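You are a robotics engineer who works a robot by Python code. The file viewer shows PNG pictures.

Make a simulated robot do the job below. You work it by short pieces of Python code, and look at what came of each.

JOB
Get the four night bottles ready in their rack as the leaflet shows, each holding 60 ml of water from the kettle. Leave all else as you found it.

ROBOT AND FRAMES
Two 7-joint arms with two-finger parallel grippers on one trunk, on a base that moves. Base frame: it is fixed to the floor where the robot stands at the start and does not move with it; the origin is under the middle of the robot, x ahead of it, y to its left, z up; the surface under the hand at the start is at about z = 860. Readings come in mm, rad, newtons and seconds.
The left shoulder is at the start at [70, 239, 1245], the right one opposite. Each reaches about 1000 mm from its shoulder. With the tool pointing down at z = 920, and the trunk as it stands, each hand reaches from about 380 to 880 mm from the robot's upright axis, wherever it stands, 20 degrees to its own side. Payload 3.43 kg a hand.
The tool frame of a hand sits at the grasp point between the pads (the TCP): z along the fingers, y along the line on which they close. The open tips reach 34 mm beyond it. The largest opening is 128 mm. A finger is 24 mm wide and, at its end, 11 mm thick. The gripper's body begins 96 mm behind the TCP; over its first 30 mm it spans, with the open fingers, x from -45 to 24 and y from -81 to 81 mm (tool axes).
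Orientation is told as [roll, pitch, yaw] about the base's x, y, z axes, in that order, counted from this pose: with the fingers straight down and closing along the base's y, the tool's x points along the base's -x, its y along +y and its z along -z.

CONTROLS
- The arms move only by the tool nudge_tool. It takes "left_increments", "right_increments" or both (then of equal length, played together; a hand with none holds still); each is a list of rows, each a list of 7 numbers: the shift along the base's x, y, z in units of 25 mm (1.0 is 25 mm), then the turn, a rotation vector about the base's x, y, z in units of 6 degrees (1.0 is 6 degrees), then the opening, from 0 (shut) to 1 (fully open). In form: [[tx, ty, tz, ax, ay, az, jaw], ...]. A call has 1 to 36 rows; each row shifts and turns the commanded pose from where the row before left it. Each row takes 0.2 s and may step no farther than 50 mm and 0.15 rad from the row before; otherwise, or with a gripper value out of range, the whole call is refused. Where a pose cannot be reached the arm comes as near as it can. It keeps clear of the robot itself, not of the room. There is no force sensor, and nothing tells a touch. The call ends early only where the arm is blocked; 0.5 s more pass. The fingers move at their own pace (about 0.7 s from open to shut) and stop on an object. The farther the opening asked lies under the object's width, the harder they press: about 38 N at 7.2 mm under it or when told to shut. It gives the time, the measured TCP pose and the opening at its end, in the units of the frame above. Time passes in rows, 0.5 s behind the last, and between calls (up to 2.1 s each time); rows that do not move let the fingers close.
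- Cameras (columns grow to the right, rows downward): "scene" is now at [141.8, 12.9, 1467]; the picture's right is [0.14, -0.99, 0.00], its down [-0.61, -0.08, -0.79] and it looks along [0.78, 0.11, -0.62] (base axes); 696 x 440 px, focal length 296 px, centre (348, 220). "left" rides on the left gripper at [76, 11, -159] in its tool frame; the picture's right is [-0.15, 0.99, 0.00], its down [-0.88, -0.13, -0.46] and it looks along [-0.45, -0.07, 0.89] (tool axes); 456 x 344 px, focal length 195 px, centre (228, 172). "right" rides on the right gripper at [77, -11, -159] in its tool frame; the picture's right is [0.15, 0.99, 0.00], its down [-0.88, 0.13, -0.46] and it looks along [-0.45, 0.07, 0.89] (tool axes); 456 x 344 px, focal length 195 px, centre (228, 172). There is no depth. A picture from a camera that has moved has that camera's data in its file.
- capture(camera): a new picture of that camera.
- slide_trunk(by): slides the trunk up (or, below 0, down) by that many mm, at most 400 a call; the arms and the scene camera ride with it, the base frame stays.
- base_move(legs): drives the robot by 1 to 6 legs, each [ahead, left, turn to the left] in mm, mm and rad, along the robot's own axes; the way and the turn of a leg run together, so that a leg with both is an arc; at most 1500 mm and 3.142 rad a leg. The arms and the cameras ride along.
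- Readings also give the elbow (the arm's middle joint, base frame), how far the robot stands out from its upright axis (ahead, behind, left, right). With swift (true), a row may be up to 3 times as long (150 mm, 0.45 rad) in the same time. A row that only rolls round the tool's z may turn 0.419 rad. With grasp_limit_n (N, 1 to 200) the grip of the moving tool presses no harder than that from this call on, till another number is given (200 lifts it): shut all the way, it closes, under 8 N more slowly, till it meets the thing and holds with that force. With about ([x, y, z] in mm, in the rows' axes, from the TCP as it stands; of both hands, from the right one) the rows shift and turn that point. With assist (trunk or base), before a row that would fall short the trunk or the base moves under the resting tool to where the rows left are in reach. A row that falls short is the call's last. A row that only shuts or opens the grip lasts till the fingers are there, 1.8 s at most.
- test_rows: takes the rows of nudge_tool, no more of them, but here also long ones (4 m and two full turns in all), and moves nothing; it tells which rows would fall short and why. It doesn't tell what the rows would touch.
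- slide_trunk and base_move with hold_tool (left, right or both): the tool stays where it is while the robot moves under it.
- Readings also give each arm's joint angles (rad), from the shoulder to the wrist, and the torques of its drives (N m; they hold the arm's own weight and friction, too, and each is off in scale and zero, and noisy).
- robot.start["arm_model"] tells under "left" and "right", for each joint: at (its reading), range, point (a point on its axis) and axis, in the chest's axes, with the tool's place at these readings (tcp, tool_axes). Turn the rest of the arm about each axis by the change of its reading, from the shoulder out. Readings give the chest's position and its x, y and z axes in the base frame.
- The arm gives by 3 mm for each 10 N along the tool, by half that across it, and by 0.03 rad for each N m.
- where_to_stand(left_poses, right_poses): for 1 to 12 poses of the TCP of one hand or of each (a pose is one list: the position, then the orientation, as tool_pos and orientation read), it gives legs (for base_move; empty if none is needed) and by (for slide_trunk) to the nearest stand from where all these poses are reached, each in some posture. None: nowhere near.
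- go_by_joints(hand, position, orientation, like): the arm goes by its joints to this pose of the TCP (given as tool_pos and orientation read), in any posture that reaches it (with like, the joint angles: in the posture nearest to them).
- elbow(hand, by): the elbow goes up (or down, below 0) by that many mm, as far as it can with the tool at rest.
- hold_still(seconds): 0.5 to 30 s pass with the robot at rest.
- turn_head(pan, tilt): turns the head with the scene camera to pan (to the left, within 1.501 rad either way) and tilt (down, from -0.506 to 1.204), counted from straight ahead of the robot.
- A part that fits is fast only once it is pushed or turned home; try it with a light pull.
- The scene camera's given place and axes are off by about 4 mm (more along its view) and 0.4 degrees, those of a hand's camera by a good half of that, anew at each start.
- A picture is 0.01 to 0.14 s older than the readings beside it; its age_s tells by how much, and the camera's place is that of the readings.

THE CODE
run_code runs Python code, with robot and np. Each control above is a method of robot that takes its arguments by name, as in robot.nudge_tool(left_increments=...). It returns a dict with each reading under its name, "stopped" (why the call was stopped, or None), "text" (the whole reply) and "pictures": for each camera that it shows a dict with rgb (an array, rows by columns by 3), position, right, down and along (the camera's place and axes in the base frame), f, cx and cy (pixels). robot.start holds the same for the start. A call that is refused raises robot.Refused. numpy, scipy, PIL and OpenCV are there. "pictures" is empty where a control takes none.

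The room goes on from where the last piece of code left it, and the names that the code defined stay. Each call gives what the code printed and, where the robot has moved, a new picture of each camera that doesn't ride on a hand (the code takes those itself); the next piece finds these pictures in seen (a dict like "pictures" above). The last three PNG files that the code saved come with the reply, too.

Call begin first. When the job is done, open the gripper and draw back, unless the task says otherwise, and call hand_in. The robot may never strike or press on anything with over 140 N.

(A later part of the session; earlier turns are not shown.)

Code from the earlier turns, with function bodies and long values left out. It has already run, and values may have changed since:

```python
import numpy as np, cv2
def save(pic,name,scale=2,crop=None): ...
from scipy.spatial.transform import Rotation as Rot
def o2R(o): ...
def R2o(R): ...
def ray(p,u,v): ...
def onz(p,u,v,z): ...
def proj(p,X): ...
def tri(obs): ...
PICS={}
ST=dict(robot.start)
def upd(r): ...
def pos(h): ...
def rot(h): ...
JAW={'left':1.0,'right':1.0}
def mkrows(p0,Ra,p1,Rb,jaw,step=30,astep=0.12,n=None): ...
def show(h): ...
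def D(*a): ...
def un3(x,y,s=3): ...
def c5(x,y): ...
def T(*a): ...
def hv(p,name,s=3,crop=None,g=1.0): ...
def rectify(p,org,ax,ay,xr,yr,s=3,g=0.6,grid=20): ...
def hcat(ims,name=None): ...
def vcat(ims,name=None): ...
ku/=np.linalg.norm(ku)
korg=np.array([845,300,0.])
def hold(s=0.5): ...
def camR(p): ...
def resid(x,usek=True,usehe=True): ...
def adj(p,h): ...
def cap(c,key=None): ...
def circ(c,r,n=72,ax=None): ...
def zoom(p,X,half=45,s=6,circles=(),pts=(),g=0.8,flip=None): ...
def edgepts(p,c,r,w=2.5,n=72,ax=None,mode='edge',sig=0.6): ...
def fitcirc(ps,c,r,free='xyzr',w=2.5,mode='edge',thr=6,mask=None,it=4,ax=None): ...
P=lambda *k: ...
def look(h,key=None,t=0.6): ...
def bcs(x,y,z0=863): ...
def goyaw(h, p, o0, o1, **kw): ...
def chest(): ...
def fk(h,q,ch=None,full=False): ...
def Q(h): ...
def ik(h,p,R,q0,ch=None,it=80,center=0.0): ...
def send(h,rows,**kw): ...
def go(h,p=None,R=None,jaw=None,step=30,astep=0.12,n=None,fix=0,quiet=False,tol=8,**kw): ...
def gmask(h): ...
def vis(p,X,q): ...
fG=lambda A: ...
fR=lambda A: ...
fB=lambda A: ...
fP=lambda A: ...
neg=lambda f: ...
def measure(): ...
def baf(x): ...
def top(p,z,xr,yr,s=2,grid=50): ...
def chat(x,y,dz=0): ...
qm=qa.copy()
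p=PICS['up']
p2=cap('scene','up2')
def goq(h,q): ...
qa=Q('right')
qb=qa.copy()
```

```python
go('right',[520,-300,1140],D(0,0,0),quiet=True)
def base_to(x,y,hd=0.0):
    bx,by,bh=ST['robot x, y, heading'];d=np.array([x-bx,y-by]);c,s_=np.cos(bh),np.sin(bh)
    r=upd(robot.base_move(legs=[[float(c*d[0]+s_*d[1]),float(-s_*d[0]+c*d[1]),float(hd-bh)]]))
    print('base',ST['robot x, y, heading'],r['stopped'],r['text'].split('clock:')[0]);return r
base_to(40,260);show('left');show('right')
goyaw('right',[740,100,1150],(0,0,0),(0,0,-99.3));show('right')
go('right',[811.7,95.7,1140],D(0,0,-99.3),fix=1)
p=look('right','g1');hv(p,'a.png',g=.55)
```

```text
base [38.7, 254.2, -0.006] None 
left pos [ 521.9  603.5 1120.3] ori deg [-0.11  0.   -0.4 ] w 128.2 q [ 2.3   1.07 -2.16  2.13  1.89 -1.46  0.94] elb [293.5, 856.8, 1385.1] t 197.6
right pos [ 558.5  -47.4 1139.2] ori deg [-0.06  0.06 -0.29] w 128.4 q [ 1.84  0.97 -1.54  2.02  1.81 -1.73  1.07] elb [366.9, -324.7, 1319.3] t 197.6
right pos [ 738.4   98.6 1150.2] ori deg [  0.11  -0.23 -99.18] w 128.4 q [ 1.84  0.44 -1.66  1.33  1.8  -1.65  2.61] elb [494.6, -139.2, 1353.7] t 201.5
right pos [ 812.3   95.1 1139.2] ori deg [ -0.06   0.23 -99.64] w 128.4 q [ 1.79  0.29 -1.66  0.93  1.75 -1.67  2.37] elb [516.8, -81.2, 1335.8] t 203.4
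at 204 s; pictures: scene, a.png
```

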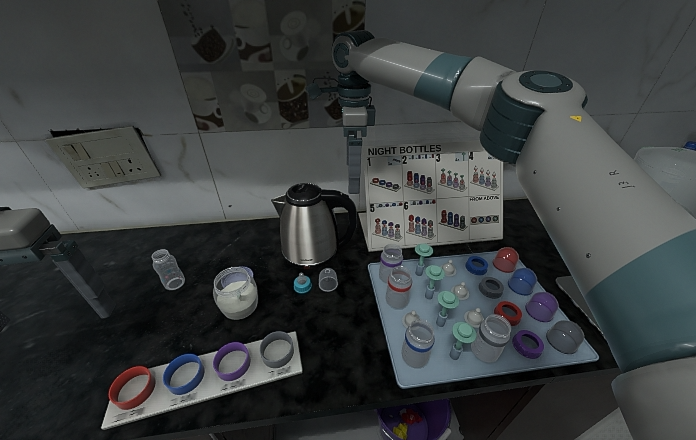

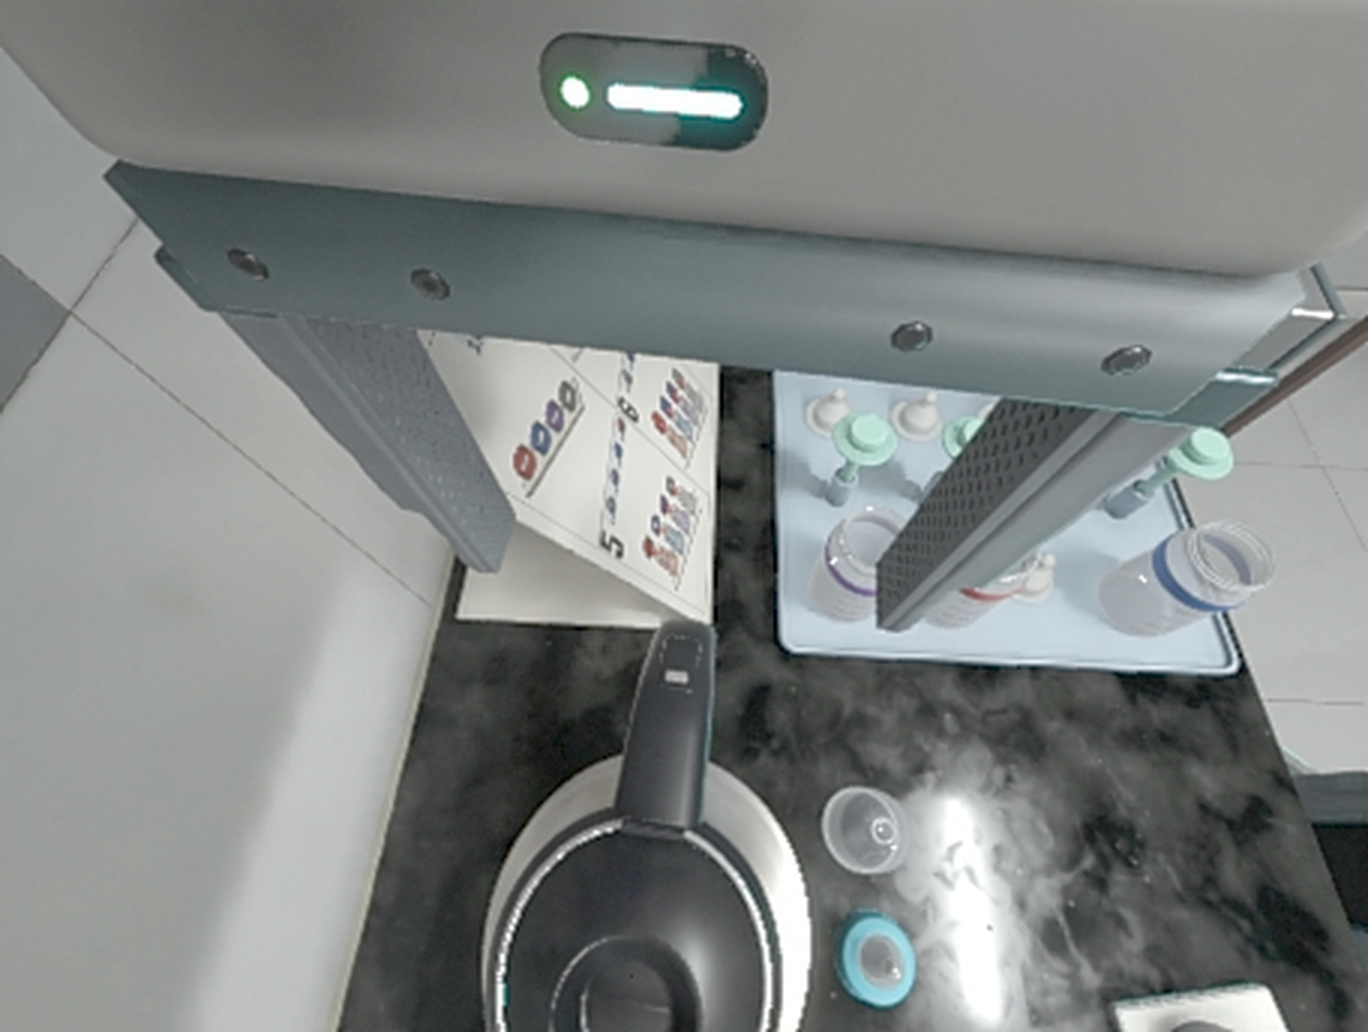

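```python
go('right',[828,200,1150],D(0,0,-99.3),quiet=True);p=look('right','g2')
go('right',[839,270,1150],D(0,0,-99.3),quiet=True);p=look('right','g3')
PICS['home_scene']=cap('scene')
kv=np.array([-ku[1],ku[0],0])
print(kv)
hcat([rectify(PICS[k],korg+[0,0,z],kv,ku,(-100,100),(-30,250),s=3,grid=10,g=.5) for k,z in(('g1',1058),('g2',1058),('g3',1045))],'a.png')
```

```text
STOPPED None clock: 207.9
left_tool_pos: [521.0, 603.2, 1120.8]
left_orientation: [-0.002, 0.0, -0.007]
left_grip_width: 128.2
left_joint angles: [2.306, 1.073, -2.155, 2.133, 1.888, -1.466, 0.941]
left_joint torques: [16.62, -10.41, 6.84, -2.31, 0.1, 0.18, -0.09]
left_elbow: [296.5, 852.6, 1381.8]
right_tool_po
right pos [ 835.4  237.1 1151.2] ori deg [ -0.23   0.17 -99.01] w 128.4 q [ 1.78 -0.21 -1.71  0.19  1.8  -1.74  2.13] elb [510.5, 130.5, 1326.1] t 207.9
clock: 207.9
left_tool_pos: [521.0, 603.2, 1120.8]
left_orientation: [-0.002, 0.0, -0.007]
left_grip_width: 128.2
left_joint angles: [2.306, 1.073, -2.155, 2.133, 1.888, -1.466, 0.941]
left_joint torques: [16.62, -10.41, 6.84, -2.31, 0.1, 0.18, -0.09]
left_elbow: [296.5, 852.6, 1381.8]
right_tool_pos: [835.4, 237.1, 1151.2]
right_orientation: [-0.004, 0.003, -1.728]
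right_grip_width: 128.4
right_j
Traceback (most recent call last):
  File "code31", line 3, in <module>
    go('right',[839,270,1150],D(0,0,-99.3),quiet=True);p=look('right','g3')
    ~~^^^^^^^^^^^^^^^^^^^^^^^^^^^^^^^^^^^^^^^^^^^^^^^^
  File "code22", line 17, in go
    show(h); print(r['text'][:400]); raise RuntimeError('did not arrive %s'%p)
                                     ^^^^^^^^^^^^^^^^^^^^^^^^^^^^^^^^^^^^^^^^^
RuntimeError: did not arrive [ 839.  270. 1150.]
at 208 s; pictures: scene
```

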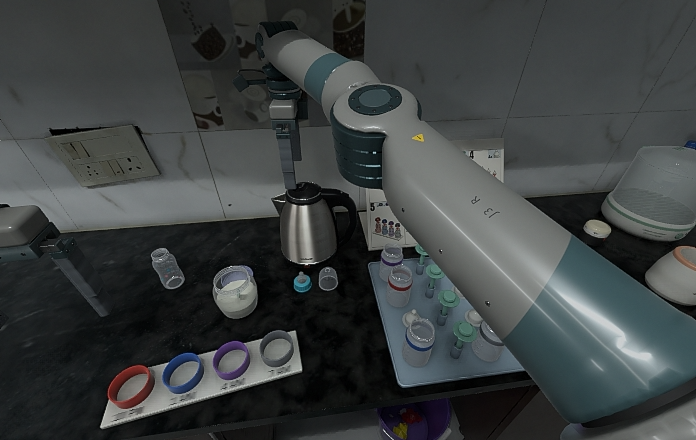

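```python
p=look('right','g3')
go('right',[811.7,95.7,1140],D(0,0,-99.3))
PICS['home_scene']=cap('scene')
kv=np.array([-ku[1],ku[0],0])
print(kv)
hcat([rectify(PICS[k],korg+[0,0,z],-kv,ku,(-100,100),(-30,250),s=3,grid=10,g=.5) for k,z in(('g1',1058),('g2',1058),('g3',1045))],'a.png')
```

```text
right pos [ 810.3   91.3 1139.4] ori deg [ -0.06  -0.17 -99.64] w 128.4 q [ 1.82  0.29 -1.72  0.94  1.8  -1.65  2.37] elb [515.7, -80.8, 1341.4] t 211.0
[ 0.99 -0.16  0.  ]
at 211 s; pictures: scene, a.png
```

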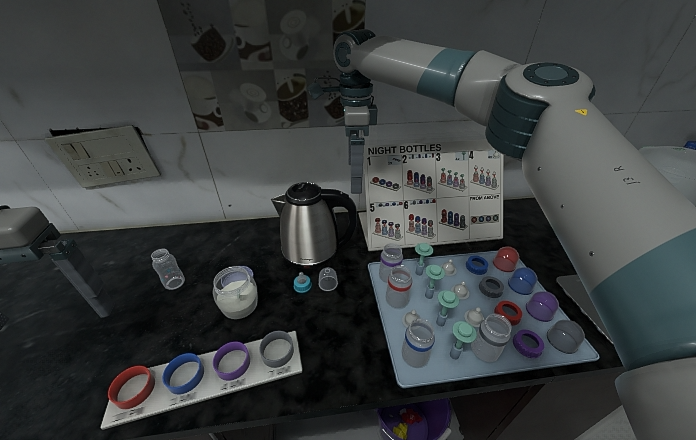

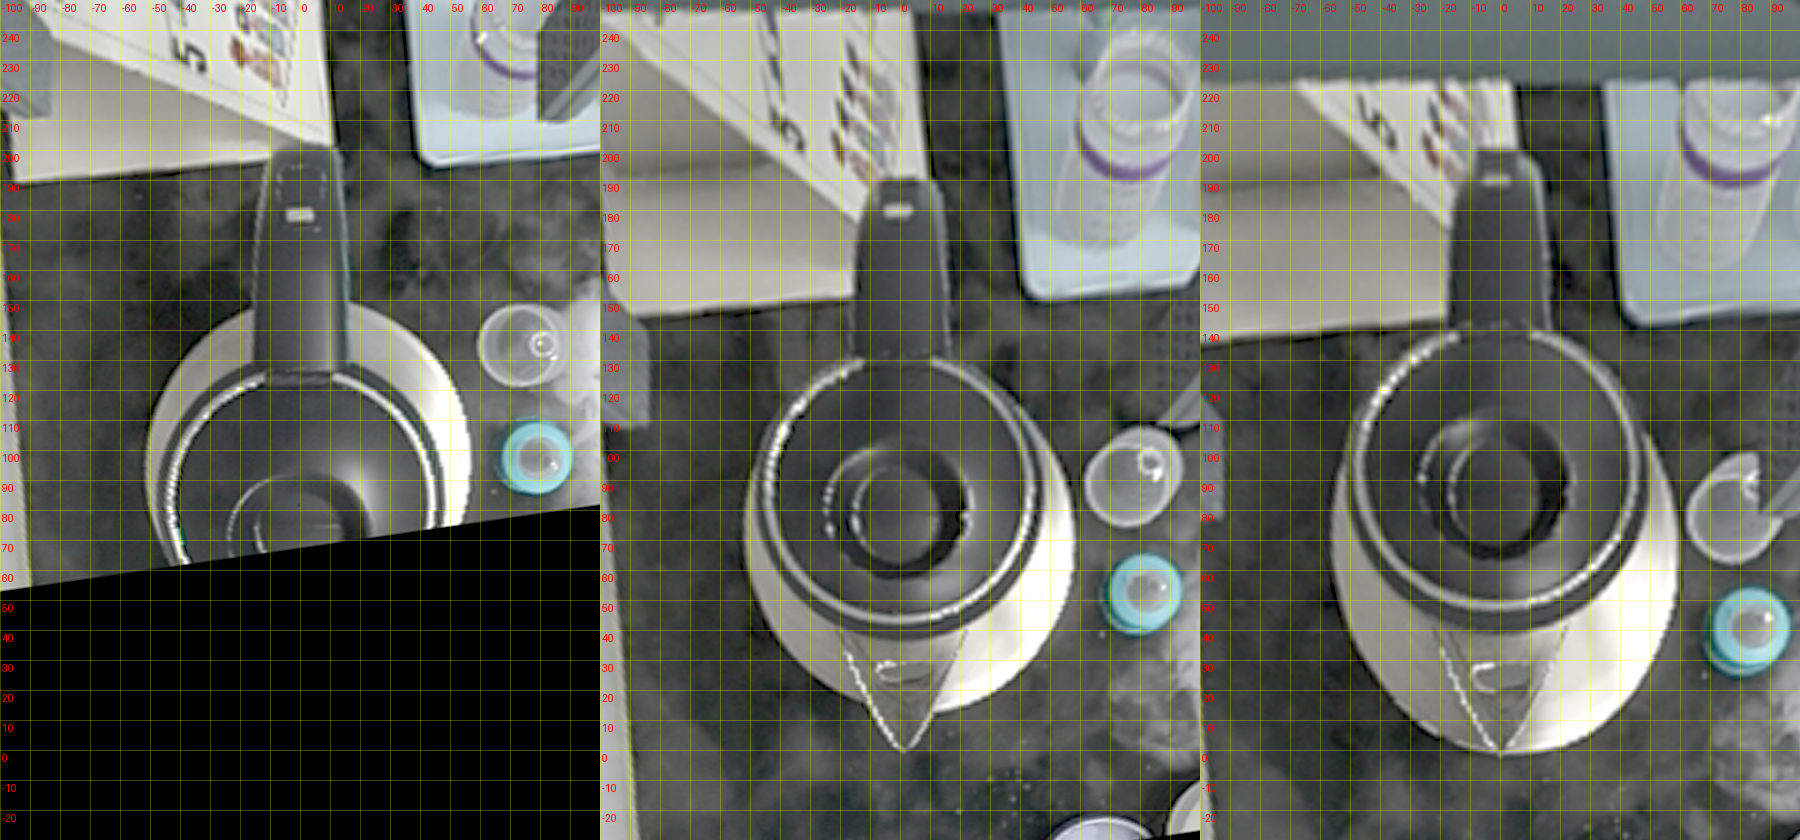

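```python
KR=D(0,0,-99.3); gp=korg+ku*206+[0,0,980]
go('right',gp+[0,0,110],KR,jaw=0.55,step=15,fix=1)
go('right',gp+[0,0,40],KR,step=12)
go('right',gp,KR,step=10,fix=2)
p=look('right','g4');hv(p,'a.png',2,g=.55)
s=cap('scene');zoom(s,gp+[0,40,30],70,6,g=.6).save('b.png')
print(ST['right_joint torques'])
```

```text
right pos [ 812.5   97.  1089.2] ori deg [  0.4    0.11 -99.06] w 69.9 q [ 1.75  0.3  -1.73  0.98  1.77 -1.57  2.39] elb [517.2, -88.6, 1316.8] t 212.9
right pos [ 813.4   95.9 1020.9] ori deg [ -0.34   0.06 -99.58] w 69.9 q [ 1.66  0.31 -1.74  0.99  1.72 -1.5   2.4 ] elb [524.6, -89.2, 1279.4] t 214.6
right pos [812.4  98.9 981.9] ori deg [ -0.4    0.4  -99.52] w 69.9 q [ 1.61  0.31 -1.77  1.    1.71 -1.43  2.41] elb [525.9, -87.2, 1262.4] t 216.8
[30.25, -0.81, 7.25, -1.38, -0.14, -0.13, 0.18]
at 217 s; pictures: scene, a.png, b.png
```

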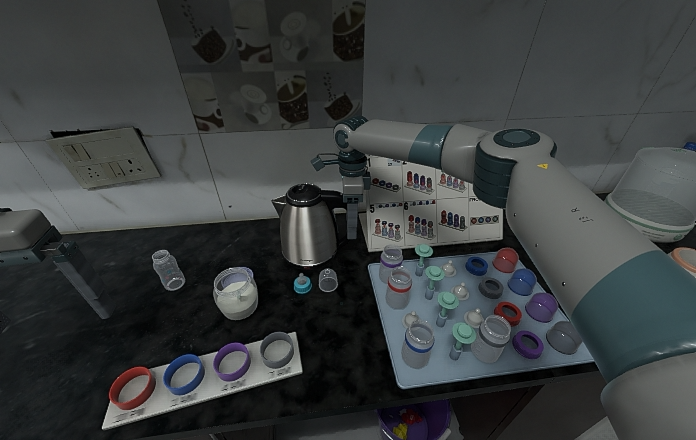

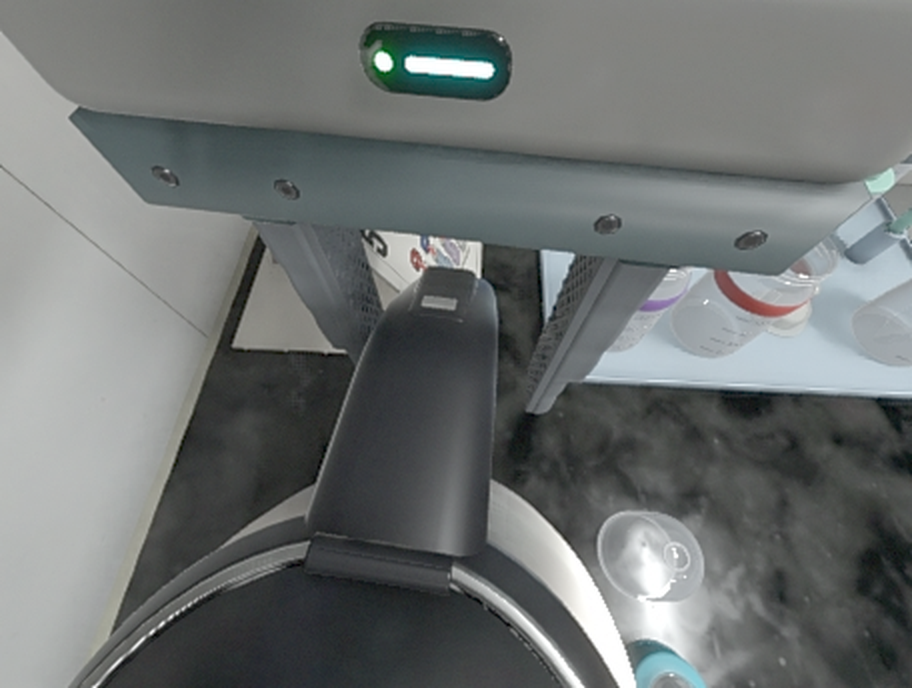

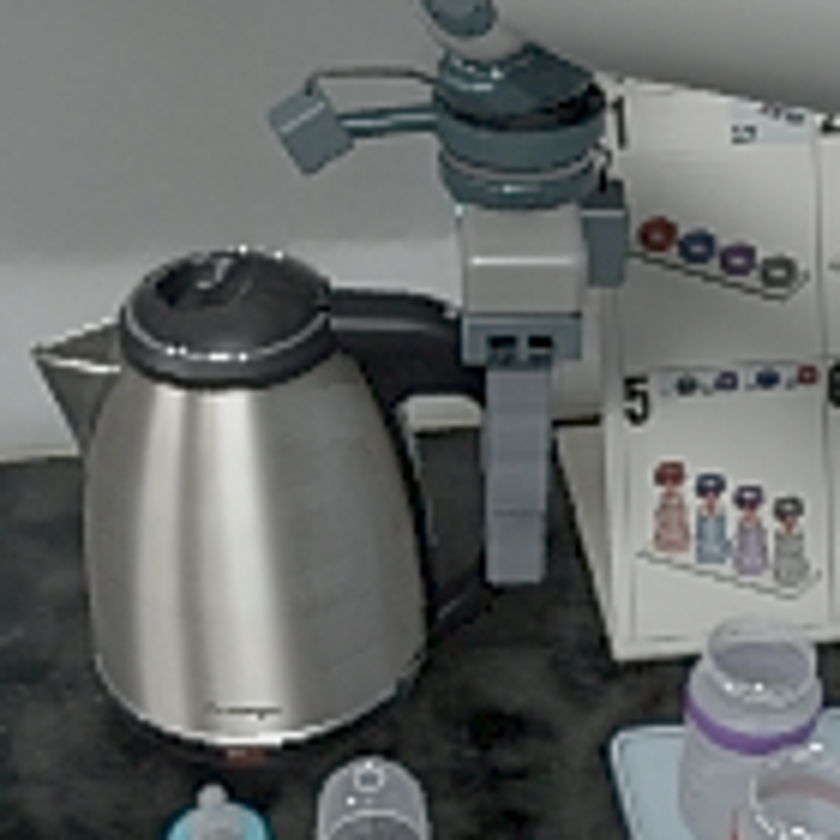

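```python
def settle(h,p,R=None,tol=0.7,atol=0.007,n=6,gain=0.55):
    p=np.asarray(p,float)
    for i in range(n):
        e=p-pos(h); ea=np.zeros(3) if R is None else Rot.from_matrix(R@rot(h).T).as_rotvec()
        if np.linalg.norm(e)<tol and np.linalg.norm(ea)<atol: break
        assert np.linalg.norm(e)<15
        send(h,[list(e*gain/25)+list(np.degrees(ea*gain)/6)+[JAW[h]]])
def grip(h,jaw,n=1,**kw):
    JAW[h]=jaw; r=send(h,[[0,0,0,0,0,0,jaw]]*n,**kw); print(h,'width',ST[h+'_grip_width']); return r
settle('right',gp,KR);show('right')
grip('right',0.3); grip('right',0.0,2); hold(0.6); show('right')
KG=(pos('right'),rot('right')); tq0=np.array(ST['right_joint torques']);print(tq0)
p0=cap('right','g5')
send('right',[[0,0,2/25,0,0,0,0]]*10);hold(1);show('right');print(ST['right_joint torques'])
p=cap('right','g6');hcat([zoom(PICS[k],[228,110],110,3,g=.55) for k in('g5','g6')],'a.png')
s=cap('scene');zoom(s,gp+[0,40,30],70,6,g=.6).save('b.png')
```

```text
right pos [811.8  96.6 980. ] ori deg [ -0.23  -0.11 -99.52] w 69.9 q [ 1.61  0.31 -1.77  1.    1.7  -1.44  2.41] elb [526.1, -89.4, 1259.2] t 221.6
right width 37.7
right width 27.8
right pos [810.8  96.  979.7] ori deg [  0.11   0.11 -99.64] w 27.8 q [ 1.61  0.31 -1.77  1.01  1.7  -1.43  2.42] elb [525.2, -92.4, 1261.1] t 223.7
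[30.44 -1.47  7.74 -0.58  0.14  0.12 -0.01]
right pos [812.1  98.1 998. ] ori deg [  0.11  -0.52 -99.35] w 27.8 q [ 1.63  0.31 -1.76  1.01  1.7  -1.46  2.42] elb [525.5, -87.5, 1268.5] t 227.1
[36.54, 0.78, 9.58, -1.59, -0.21, -0.22, 0.07]
at 227 s; pictures: scene, a.png, b.png
```

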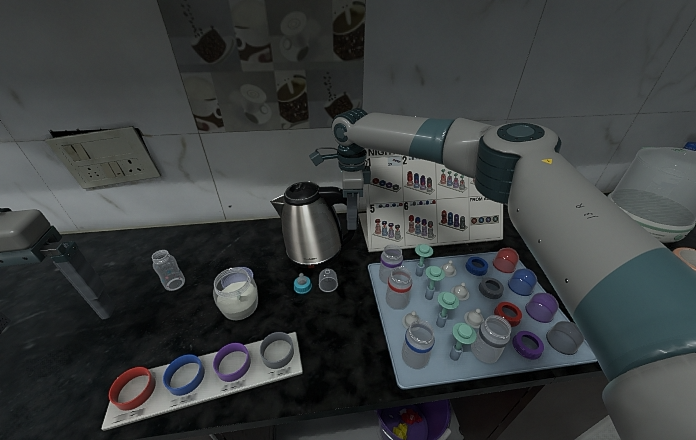

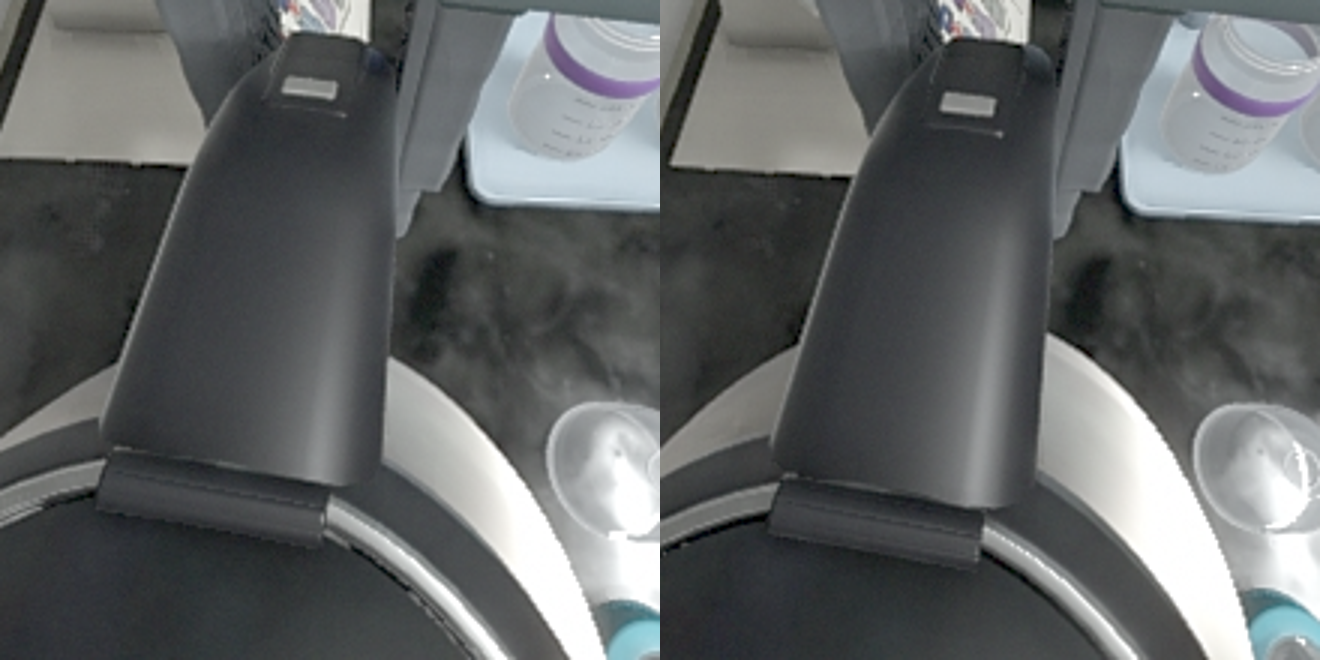

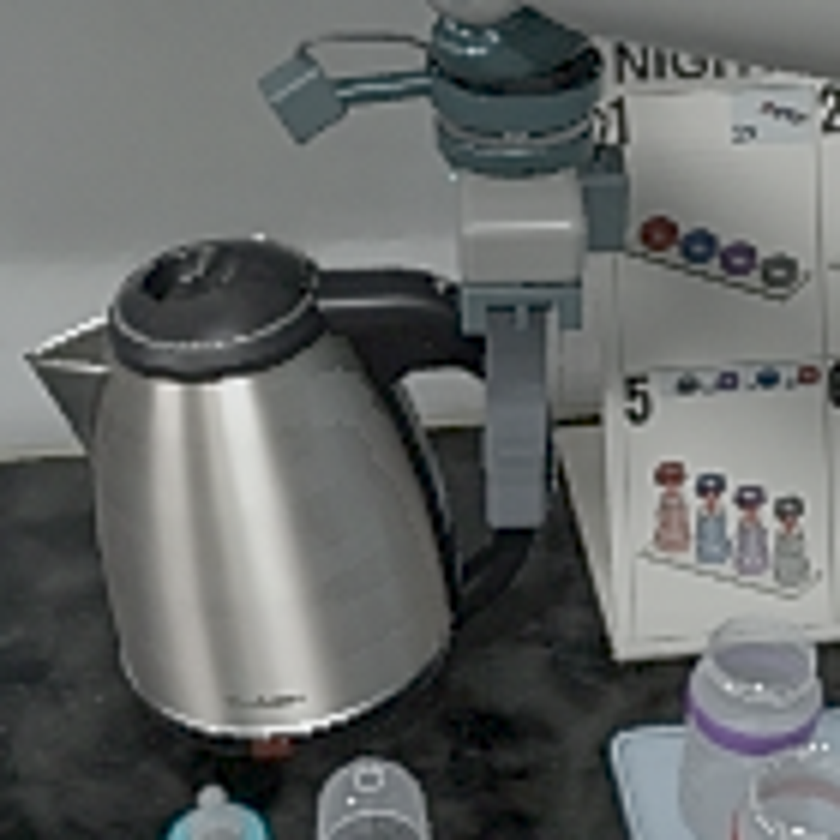

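```python
go('right',KG[0]+[0,0,0.5],KG[1],step=2);hold(0.6)
grip('right',0.19);grip('right',0.24);grip('right',0.55);hold(0.6)
s=cap('scene');zoom(s,gp+[0,40,30],70,6,g=.6).save('b.png')
go('right',gp+[0,0,160],KR,step=15)
go('right',[828,190,1150],KR,jaw=1.0,quiet=True);p=look('right','g7')
go('right',[700,120,1150],KR)
rectify(PICS['g7'],korg+[0,0,1058],-kv,ku,(-100,100),(-30,250),s=3,grid=10,g=.5).save('a.png')
```

```text
right pos [810.   93.1 984.1] ori deg [  0.11   1.03 -99.81] w 27.8 q [ 1.61  0.33 -1.75  1.03  1.7  -1.43  2.42] elb [523.7, -97.8, 1261.5] t 229.2
right width 28.0
right width 30.9
right width 69.9
right pos [ 813.7   97.5 1139.1] ori deg [ -0.11   0.29 -99.29] w 69.9 q [ 1.8   0.28 -1.7   0.92  1.78 -1.65  2.36] elb [517.9, -73.6, 1339.1] t 235.3
right pos [ 701.1  123.8 1152.3] ori deg [  0.23  -0.17 -99.29] w 128.0 q [ 1.88  0.45 -1.69  1.48  1.84 -1.61  2.75] elb [487.9, -145.6, 1368.1] t 239.0
at 239 s; pictures: scene, b.png, a.png
```

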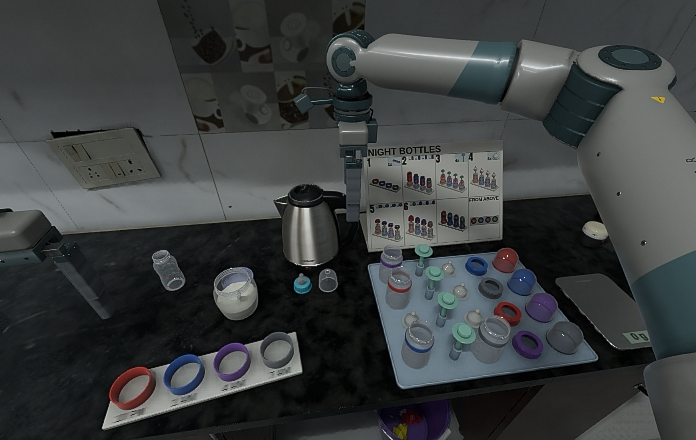

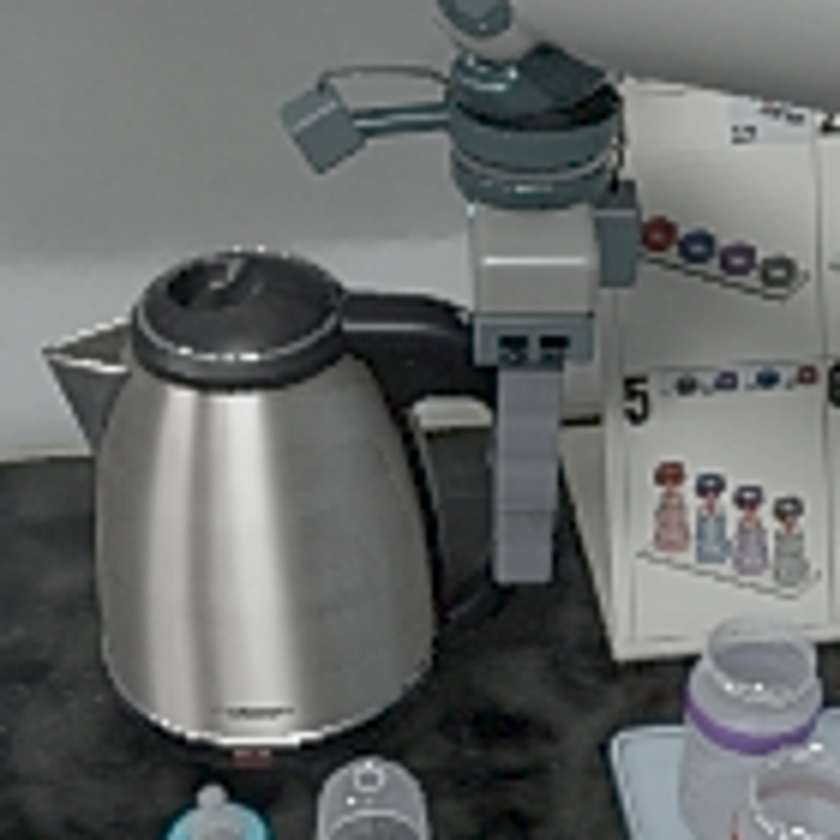

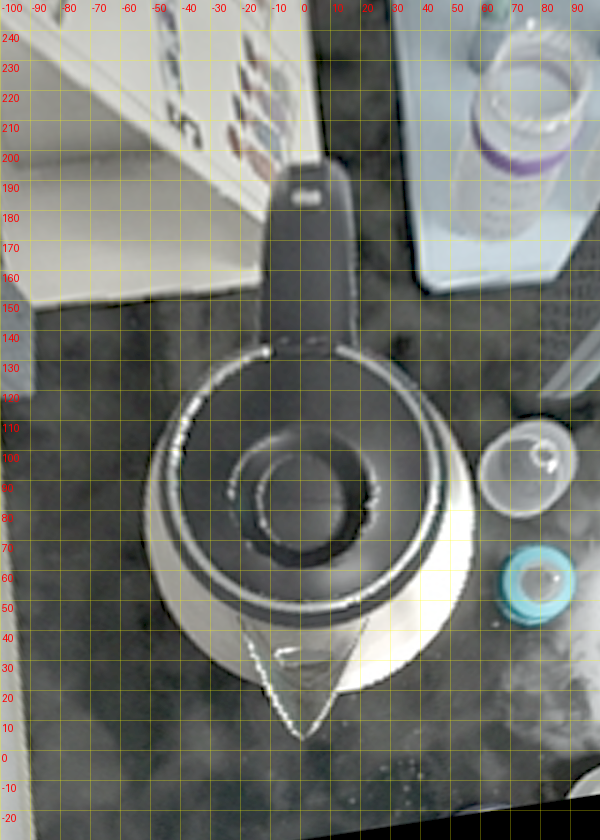

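```python
def KRot(az,th,al=0):
    # az: azimuth of the spout, th: tilt, al: downward pitch of the tool in the kettle's frame
    a=np.radians(az);sp=np.array([np.cos(a),np.sin(a),0]);up=np.array([0,0,1.]);z=np.cross(sp,up)
    R=np.stack([up,-sp,z],1)
    R=Rot.from_rotvec(sp*np.radians(al)).as_matrix()@R
    return Rot.from_rotvec(-z*np.radians(th)).as_matrix()@R
print(KRot(80.7,0,5),np.linalg.det(KRot(80.7,0)),KRot(80.7,60))
gk=korg+ku*213+[0,0,998]
for q0 in([1.6,0.6,-1.6,1.6,0,-0.8,0],[1.6,0.6,-1.6,1.6,0,0.8,0],[1.6,0.6,-1.6,1.6,2.5,0.8,0],[1.6,0.6,-1.6,1.6,2.5,-0.8,0],[1.6,0.6,-1.6,1.6,0.5,-0.8,2.5],[1.6,0.6,-1.6,1.6,0.5,-0.8,-2.5]):
    q,e=ik('right',gk,KRot(80.7,0),q0);print(q,round(e,1),fk('right',q,full=True)[2][3])
print('path')
q=Q('right');Ra=rot('right');pa=pos('right')
for Rb,pb in((D(0,0,-9.3),[680,120,1150]),(D(0,0,-189.3),[680,120,1150]),):
    print(ik('right',pb,Rb,q))
print(np.degrees(R2o(KRot(80.7,0,20))))
```

```text
[[ 0.09 -0.16  0.98]
 [-0.01 -0.99 -0.16]
 [ 1.   -0.   -0.09]] 1.0 [[ 0.14 -0.08  0.99]
 [ 0.85 -0.49 -0.16]
 [ 0.5   0.87 -0.  ]]
[ 1.54  0.37 -2.27  1.75 -0.16 -1.6  -0.88] 0.0 [ 515.51 -121.98 1217.09]
[ 1.69  0.22 -2.55  1.75  0.02 -1.62 -0.62] 0.0 [ 531.17  -62.75 1273.32]
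[ 0.75  0.46 -1.09  1.75  2.49  1.22  1.41] 0.0 [ 389.67 -151.56  968.93]
[ 0.31 -0.38  0.09  1.75  2.73  0.44 -0.03] 0.0 [263.69 169.18 880.08]
[ 0.32 -0.38  0.14  1.75 -0.33 -0.43  2.98] 26.4 [265.79 167.75 880.36]
[ 0.92  0.51 -1.34  1.75 -0.57 -1.33 -1.56] 0.0 [ 421.06 -170.93 1018.54]
path
(array([ 1.81,  0.48, -1.57,  1.55,  1.78, -1.68,  1.23]), np.float64(0.004588701538322042))
(array([ 2.57, -0.09, -2.55,  1.67,  2.84, -0.83,  2.98]), np.float64(363.54944976003736))
[ -0.   70.  170.7]
at 239 s; pictures: none, as the robot has not moved
```

```python
LIP=np.array([47,-208,0.])   # lip in tool frame (estimate)
for b in((0,-240),(0,-300)):
  for az in(135,150):
    q=[1.5,0.9,-2.0,1.9,-0.1,-0.9,-0.8]
    for th in(0,30,60,75,85):
        R=KRot(az,th); lip=np.array([545,-455,max(990,900+185*np.cos(np.radians(th)))]); tp=lip-R@LIP
        q,e=ik('right',tp,R,q,chat(*b));pts=fk('right',q,chat(*b),True)[2];print(b,az,th,tp,q,round(e,1),'elb',pts[3],'wr',pts[5])
goyaw('right',[650,100,1150],(0,0,-99.3),(0,0,170.7));show('right')
t=robot.test_rows(right_increments=mkrows(pos('right'),rot('right'),[690,115,1130],KRot(80.7,0),1.0));print(t['text'])
```

```text
(0, -240) 135 0 [ 692.08 -602.08 1038.  ] [ 1.37  1.2  -1.89  1.62 -2.31 -0.59  0.55] 0.0 elb [ 245.75 -869.13 1199.76] wr [ 525.28 -769.04 1038.06]
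(0, -240) 135 30 [ 688.99 -598.99 1123.51] [ 1.5   1.28 -1.82  1.73 -2.47 -0.44  0.26] 0.0 elb [ 221.58 -881.39 1226.65] wr [ 522.16 -765.92 1123.6 ]
(0, -240) 135 60 [ 647.32 -557.32 1149.13] [ 1.35  1.34 -1.59  1.95 -2.42 -0.25 -0.35] 0.0 elb [ 193.87 -890.32 1216.88] wr [ 480.46 -724.22 1149.21]
(0, -240) 135 75 [ 615.17 -525.17 1178.75] [ 1.16  1.37 -1.31  2.12 -2.29 -0.09 -0.73] 0.0 elb [ 178.57 -893.91 1207.24] wr [ 448.3  -692.07 1178.81]
(0, -240) 135 85 [ 590.93 -500.93 1193.11] [ 0.82  1.34 -0.88  2.23 -2.26  0.07 -0.95] 0.0 elb [ 171.43 -891.96 1177.64] wr [ 424.04 -667.81 1193.15]
(0, -240) 150 0 [ 725.13 -559.   1038.  ] [ 1.5   1.   -2.07  1.34 -2.51 -0.88  0.82] 0.0 elb [ 323.43 -824.64 1211.33] wr [ 607.23 -763.44 1038.08]
(0, -240) 150 30 [ 721.35 -556.82 1123.51] [ 1.62  1.08 -2.    1.46 -2.65 -0.76  0.49] 0.0 elb [ 298.26 -843.48 1243.71] wr [ 603.41 -761.24 1123.62]
(0, -240) 150 60 [ 670.32 -527.35 1149.13] [ 1.59  1.19 -1.87  1.72 -2.74 -0.58  0.01] 0.0 elb [ 256.07 -866.9  1240.13] wr [ 552.33 -731.75 1149.23]
(0, -240) 150 75 [ 630.94 -504.62 1178.75] [ 1.61  1.27 -1.8   1.9  -2.79 -0.45 -0.18] 0.0 elb [ 228.1  -879.27 1243.5 ] wr [ 512.92 -708.99 1178.83]
(0, -240) 150 85 [ 601.25 -487.47 1193.11] [ 1.59  1.31 -1.75  2.02 -2.81 -0.36 -0.33] 0.0 elb [ 210.75 -885.76 1242.72] wr [ 483.24 -691.85 1193.19]
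(0, -300) 135 0 [ 692.08 -602.08 1038.  ] [ 1.33  1.16 -1.82  1.73 -2.11 -0.47  0.32] 0.0 elb [ 262.74 -919.47 1188.86] wr [ 525.27 -769.04 1038.05]
(0, -300) 135 30 [ 688.99 -598.99 1123.51] [ 1.43  1.22 -1.73  1.84 -2.22 -0.3  -0.02] 0.0 elb [ 242.43 -932.12 1215.41] wr [ 522.14 -765.91 1123.58]
(0, -300) 135 60 [ 647.32 -557.32 1149.13] [ 1.03  1.24 -1.19  2.05 -2.04 -0.04 -0.78] 0.0 elb [ 217.91 -936.18 1170.29] wr [ 480.46 -724.22 1149.18]
(0, -300) 135 75 [ 615.17 -525.17 1178.75] [ 0.7   1.16 -0.71  2.2  -2.19  0.23 -0.93] 0.0 elb [ 211.   -924.51 1115.87] wr [ 448.28 -692.04 1178.78]
(0, -300) 135 85 [ 590.93 -500.93 1193.11] [ 0.66  1.12 -0.62  2.3  -2.35  0.35 -0.94] 0.0 elb [ 215.52 -917.34 1100.67] wr [ 424.04 -667.8  1193.14]
(0, -300) 150 0 [ 725.13 -559.   1038.  ] [ 1.49  0.96 -2.04  1.45 -2.43 -0.74  0.72] 0.0 elb [ 336.92 -873.94 1208.49] wr [ 607.21 -763.44 1038.09]
(0, -300) 150 30 [ 721.35 -556.82 1123.51] [ 1.6   1.03 -1.96  1.57 -2.57 -0.62  0.4 ] 0.0 elb [ 314.81 -892.45 1241.07] wr [ 603.41 -761.24 1123.61]
(0, -300) 150 60 [ 670.32 -527.35 1149.13] [ 1.54  1.13 -1.8   1.81 -2.65 -0.43 -0.09] 0.0 elb [ 279.89 -914.21 1231.56] wr [ 552.33 -731.75 1149.22]
(0, -300) 150 75 [ 630.94 -504.62 1178.75] [ 1.52  1.19 -1.7   1.98 -2.69 -0.29 -0.3 ] 0.0 elb [ 258.69 -925.42 1231.95] wr [ 512.93 -708.99 1178.82]
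(0, -300) 150 85 [ 601.25 -487.47 1193.11] [ 1.48  1.22 -1.61  2.1  -2.71 -0.18 -0.44] 0.0 elb [ 246.66 -930.95 1227.39] wr [ 483.24 -691.86 1193.18]
right pos [ 647.    96.4 1148.5] ori deg [  0.06   0.   170.74] w 128.0 q [ 1.73  0.57 -1.44  1.71  1.74 -1.76 -1.83] elb [477.6, -192.7, 1316.6] t 248.1
every row is in reach
at 248 s; pictures: scene
```

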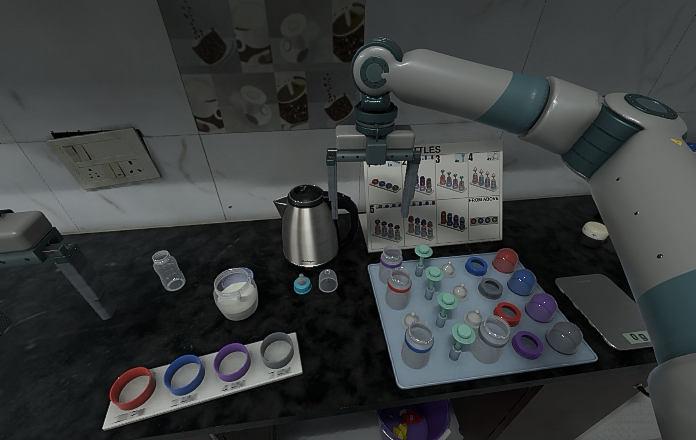

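```python
korg2=korg+ku*4.5-kv*0.5
ku2=ku-kv*(1.5/180);ku2/=np.linalg.norm(ku2);kv2=np.array([-ku2[1],ku2[0],0]);kaz=np.degrees(np.arctan2(-ku2[1],-ku2[0]));print(kaz)
KS=KRot(kaz,0)
gk=korg2+ku2*209+[0,0,994]
go('right',gk-kv2*110+[0,0,130],KS,jaw=0.345)
print(fk('right',Q('right'),full=True)[2][3:6])
go('right',gk-kv2*80+[0,0,50],KS,step=15)
upd(robot.turn_head(pan=-0.2,tilt=0.7))
p=look('right','h1');save(p,'a.png',2.5)
```

```text
80.26914115445902
right pos [ 701.   107.8 1122.9] ori deg [-131.49   89.84   38.96] w 44.9 q [ 1.6   0.5  -2.01  2.25 -0.13 -1.92 -1.2 ] elb [495.2, -168.4, 1247.0] t 251.4
[[ 496.71 -168.82 1246.91]
 [ 507.38  -65.94 1202.55]
 [ 463.3   144.73 1124.96]]
right pos [ 728.2  103.1 1042.7] ori deg [159.86  89.95 -29.62] w 44.9 q [ 1.5   0.48 -2.09  2.08 -0.23 -1.83 -1.11] elb [497.5, -164.1, 1200.8] t 253.1
at 255 s; pictures: scene, a.png
```

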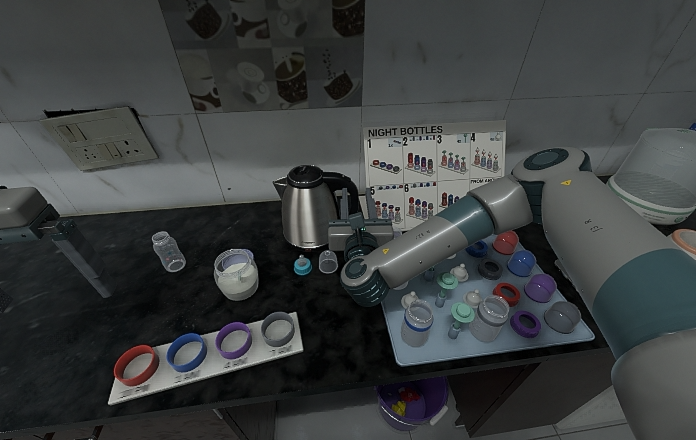

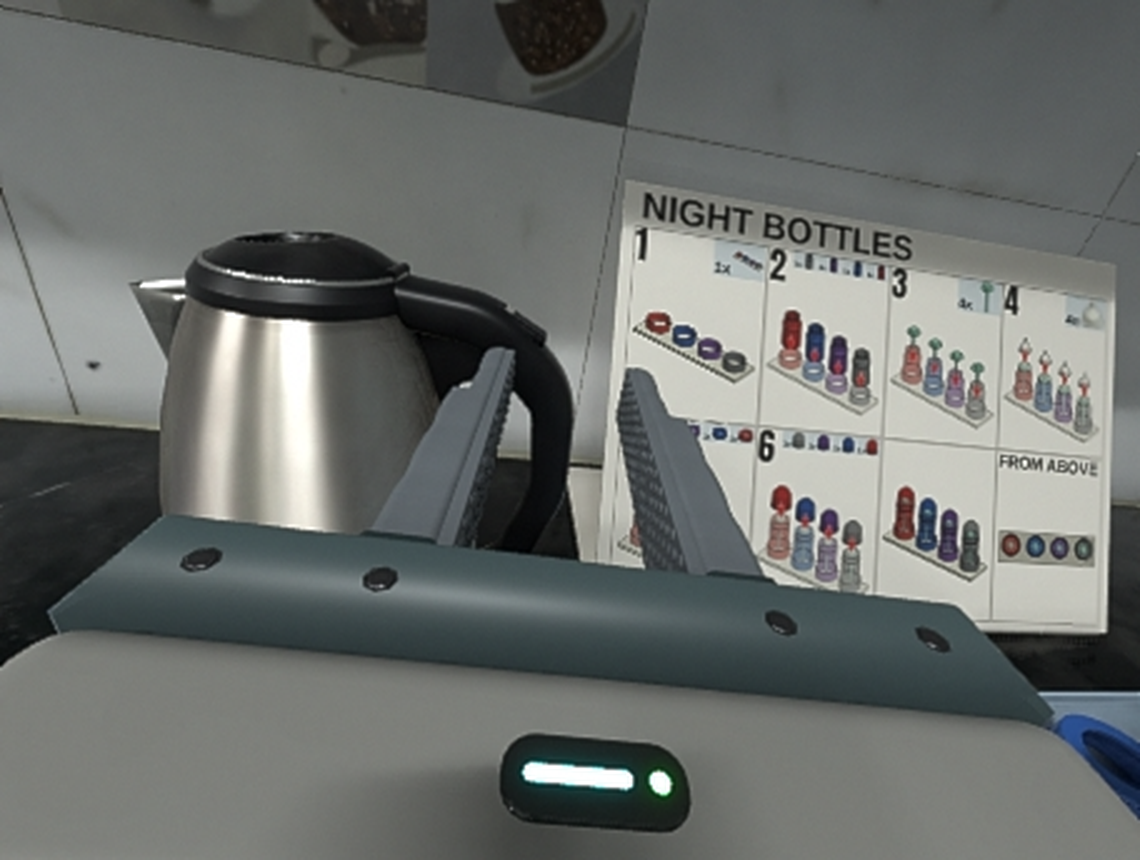

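```python
go('right',gk-kv2*60,KS,step=10);settle('right',gk-kv2*60,KS);show('right')
p=look('right','h2')
im=rectify(p,korg2,ku2,[0,0,1],(-20,260),(900,1100),s=4,grid=10,g=.5);im.save('a.png')
print(fk('right',Q('right'),full=True)[2][3:6])
go('left',[480,480,1120],D(-45,0,0),quiet=True)
hv(look('left'),'b.png',2,g=.7)
```

```text
right pos [749.8  98.9 996. ] ori deg [-177.22   89.9    -7.22] w 44.9 q [ 1.42  0.46 -2.11  1.94 -0.28 -1.77 -1.06] elb [495.1, -154.1, 1170.7] t 256.4
right pos [749.3  99.  996.2] ori deg [  61.54   89.9  -128.46] w 44.9 q [ 1.42  0.46 -2.11  1.94 -0.28 -1.77 -1.07] elb [497.6, -148.9, 1165.4] t 260.1
[[ 497.18 -152.21 1167.71]
 [ 523.01  -61.94 1105.66]
 [ 513.34  139.24  997.11]]
at 264 s; pictures: scene, a.png, b.png
```

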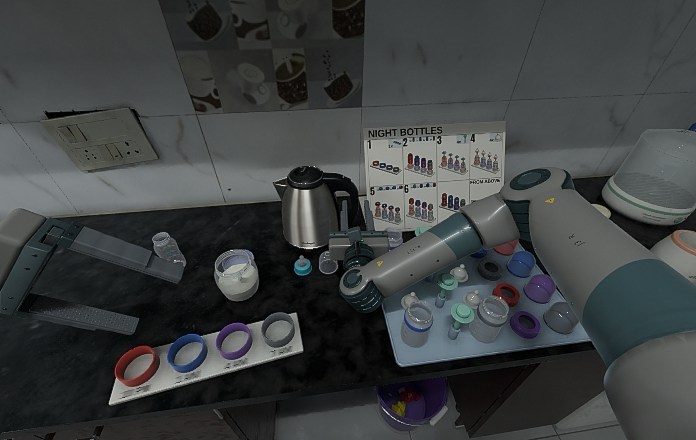

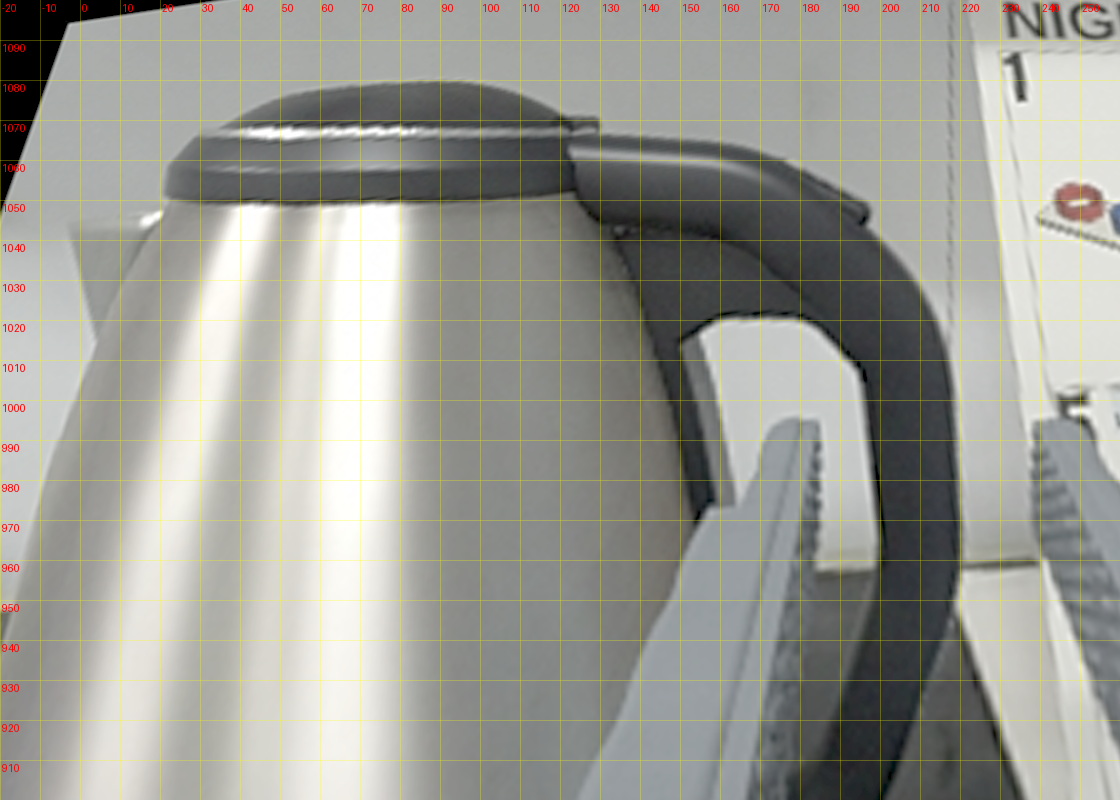

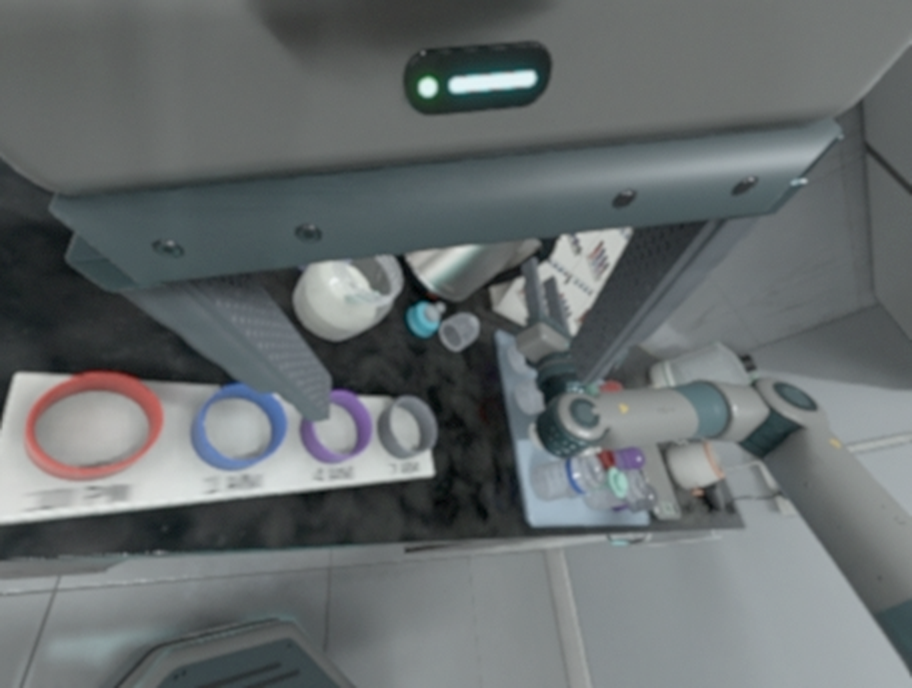

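```python
gk=korg2+ku2*207+[0,0,995]
go('right',gk-kv2*25,KS,step=8);go('right',gk,KS,step=6)
gk=korg2+ku2*206+[0,0,999]
settle('right',gk,KS);show('right')
p=look('right','h3');im1=rectify(p,korg2,ku2,[0,0,1],(100,260),(920,1100),s=4,grid=10,g=.5)
grip('right',0.25);grip('right',0.0,2);hold(0.6);show('right');print(ST['right_joint torques'])
KG=(pos('right'),rot('right'))
p=cap('right','h4');im2=rectify(p,korg2,ku2,[0,0,1],(100,260),(920,1100),s=4,grid=10,g=.5)
hcat([im1,im2],'a.png')
```

```text
right pos [783.9  96.1 995.2] ori deg [  63.31   89.9  -126.22] w 44.9 q [ 1.44  0.45 -2.11  1.84 -0.26 -1.66 -1.04] elb [500.2, -150.7, 1177.1] t 265.7
right pos [809.9  90.3 992.6] ori deg [-69.21  89.78 101.01] w 44.9 q [ 1.44  0.45 -2.1   1.76 -0.26 -1.59 -1.02] elb [499.7, -147.0, 1177.5] t 267.1
right pos [808.8  94.5 999.7] ori deg [-178.19   89.84   -8.25] w 44.9 q [ 1.44  0.44 -2.09  1.77 -0.25 -1.6  -1.04] elb [502.1, -145.8, 1176.8] t 270.9
right width 31.9
right width 24.5
right pos [808.8  92.7 998.4] ori deg [  88.18   87.89 -101.3 ] w 24.5 q [ 1.45  0.44 -2.11  1.77 -0.25 -1.59 -1.06] elb [499.7, -146.0, 1184.2] t 273.4
[27.93, -1.07, 11.03, 1.46, -1.9, -0.71, 1.12]
at 273 s; pictures: scene, a.png
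```

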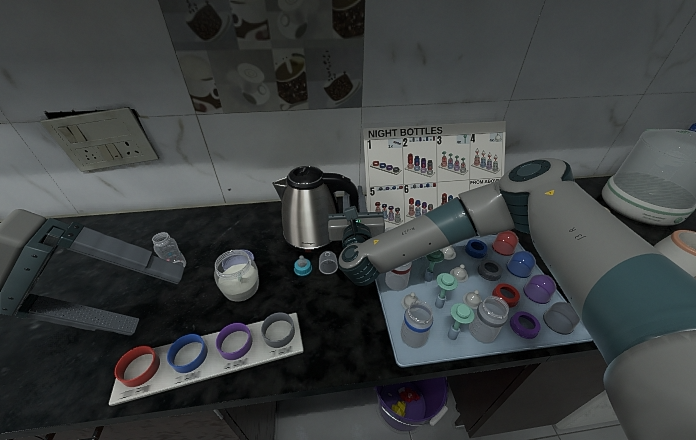

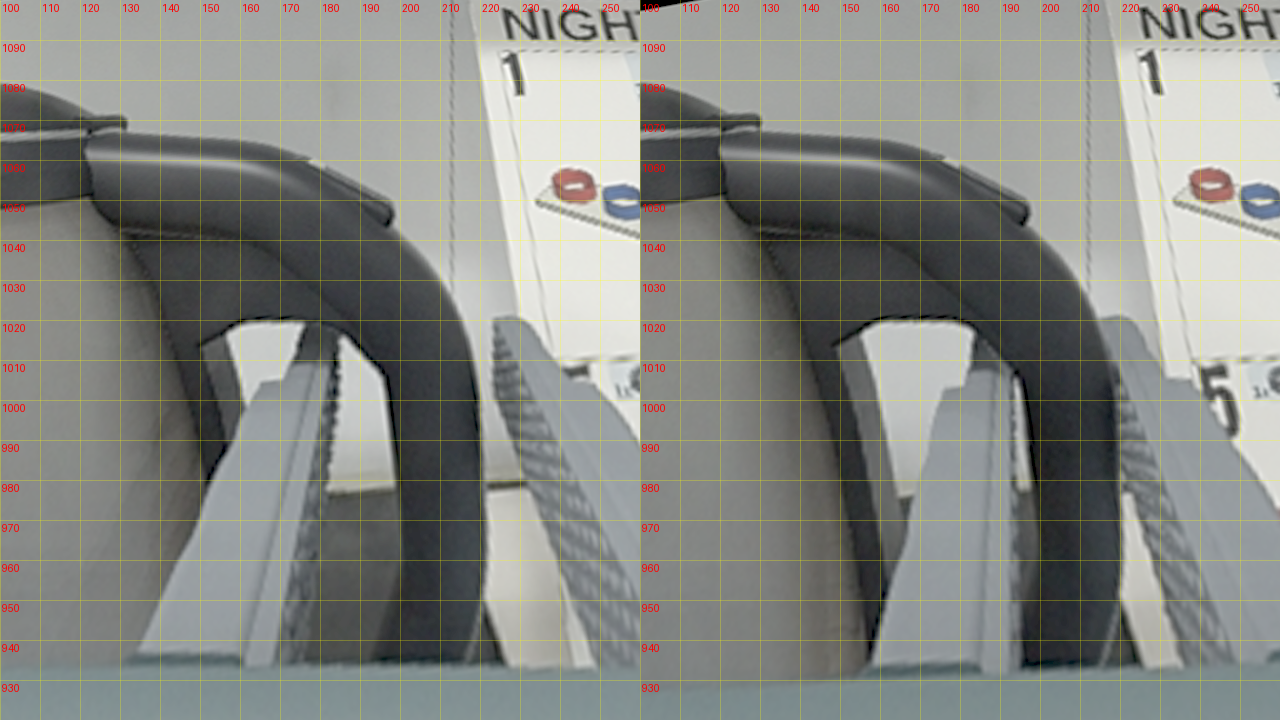

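```python
send('right',[[0,0,2/25,0,0,0,0]]*10);hold(1);show('right');print(ST['right_joint torques'])
p=cap('right','h5');im1=rectify(p,korg2,ku2,[0,0,1],(-20,260),(900,1120),s=3,grid=10,g=.5)
im0=rectify(PICS['h4'],korg2,ku2,[0,0,1],(-20,260),(900,1120),s=3,grid=10,g=.5)
hcat([im0,im1],'a.png')
s=cap('scene');zoom(s,gp+[0,80,0],70,6,g=.6).save('b.png')
```

```text
right pos [ 807.9   92.2 1021.3] ori deg [  47.73   89.44 -141.98] w 26.1 q [ 1.48  0.46 -2.07  1.82 -0.22 -1.61 -1.07] elb [502.6, -152.6, 1193.8] t 277.3
[34.2, -0.12, 14.78, 0.62, -3.96, -2.37, 1.64]
at 277 s; pictures: scene, a.png, b.png
```

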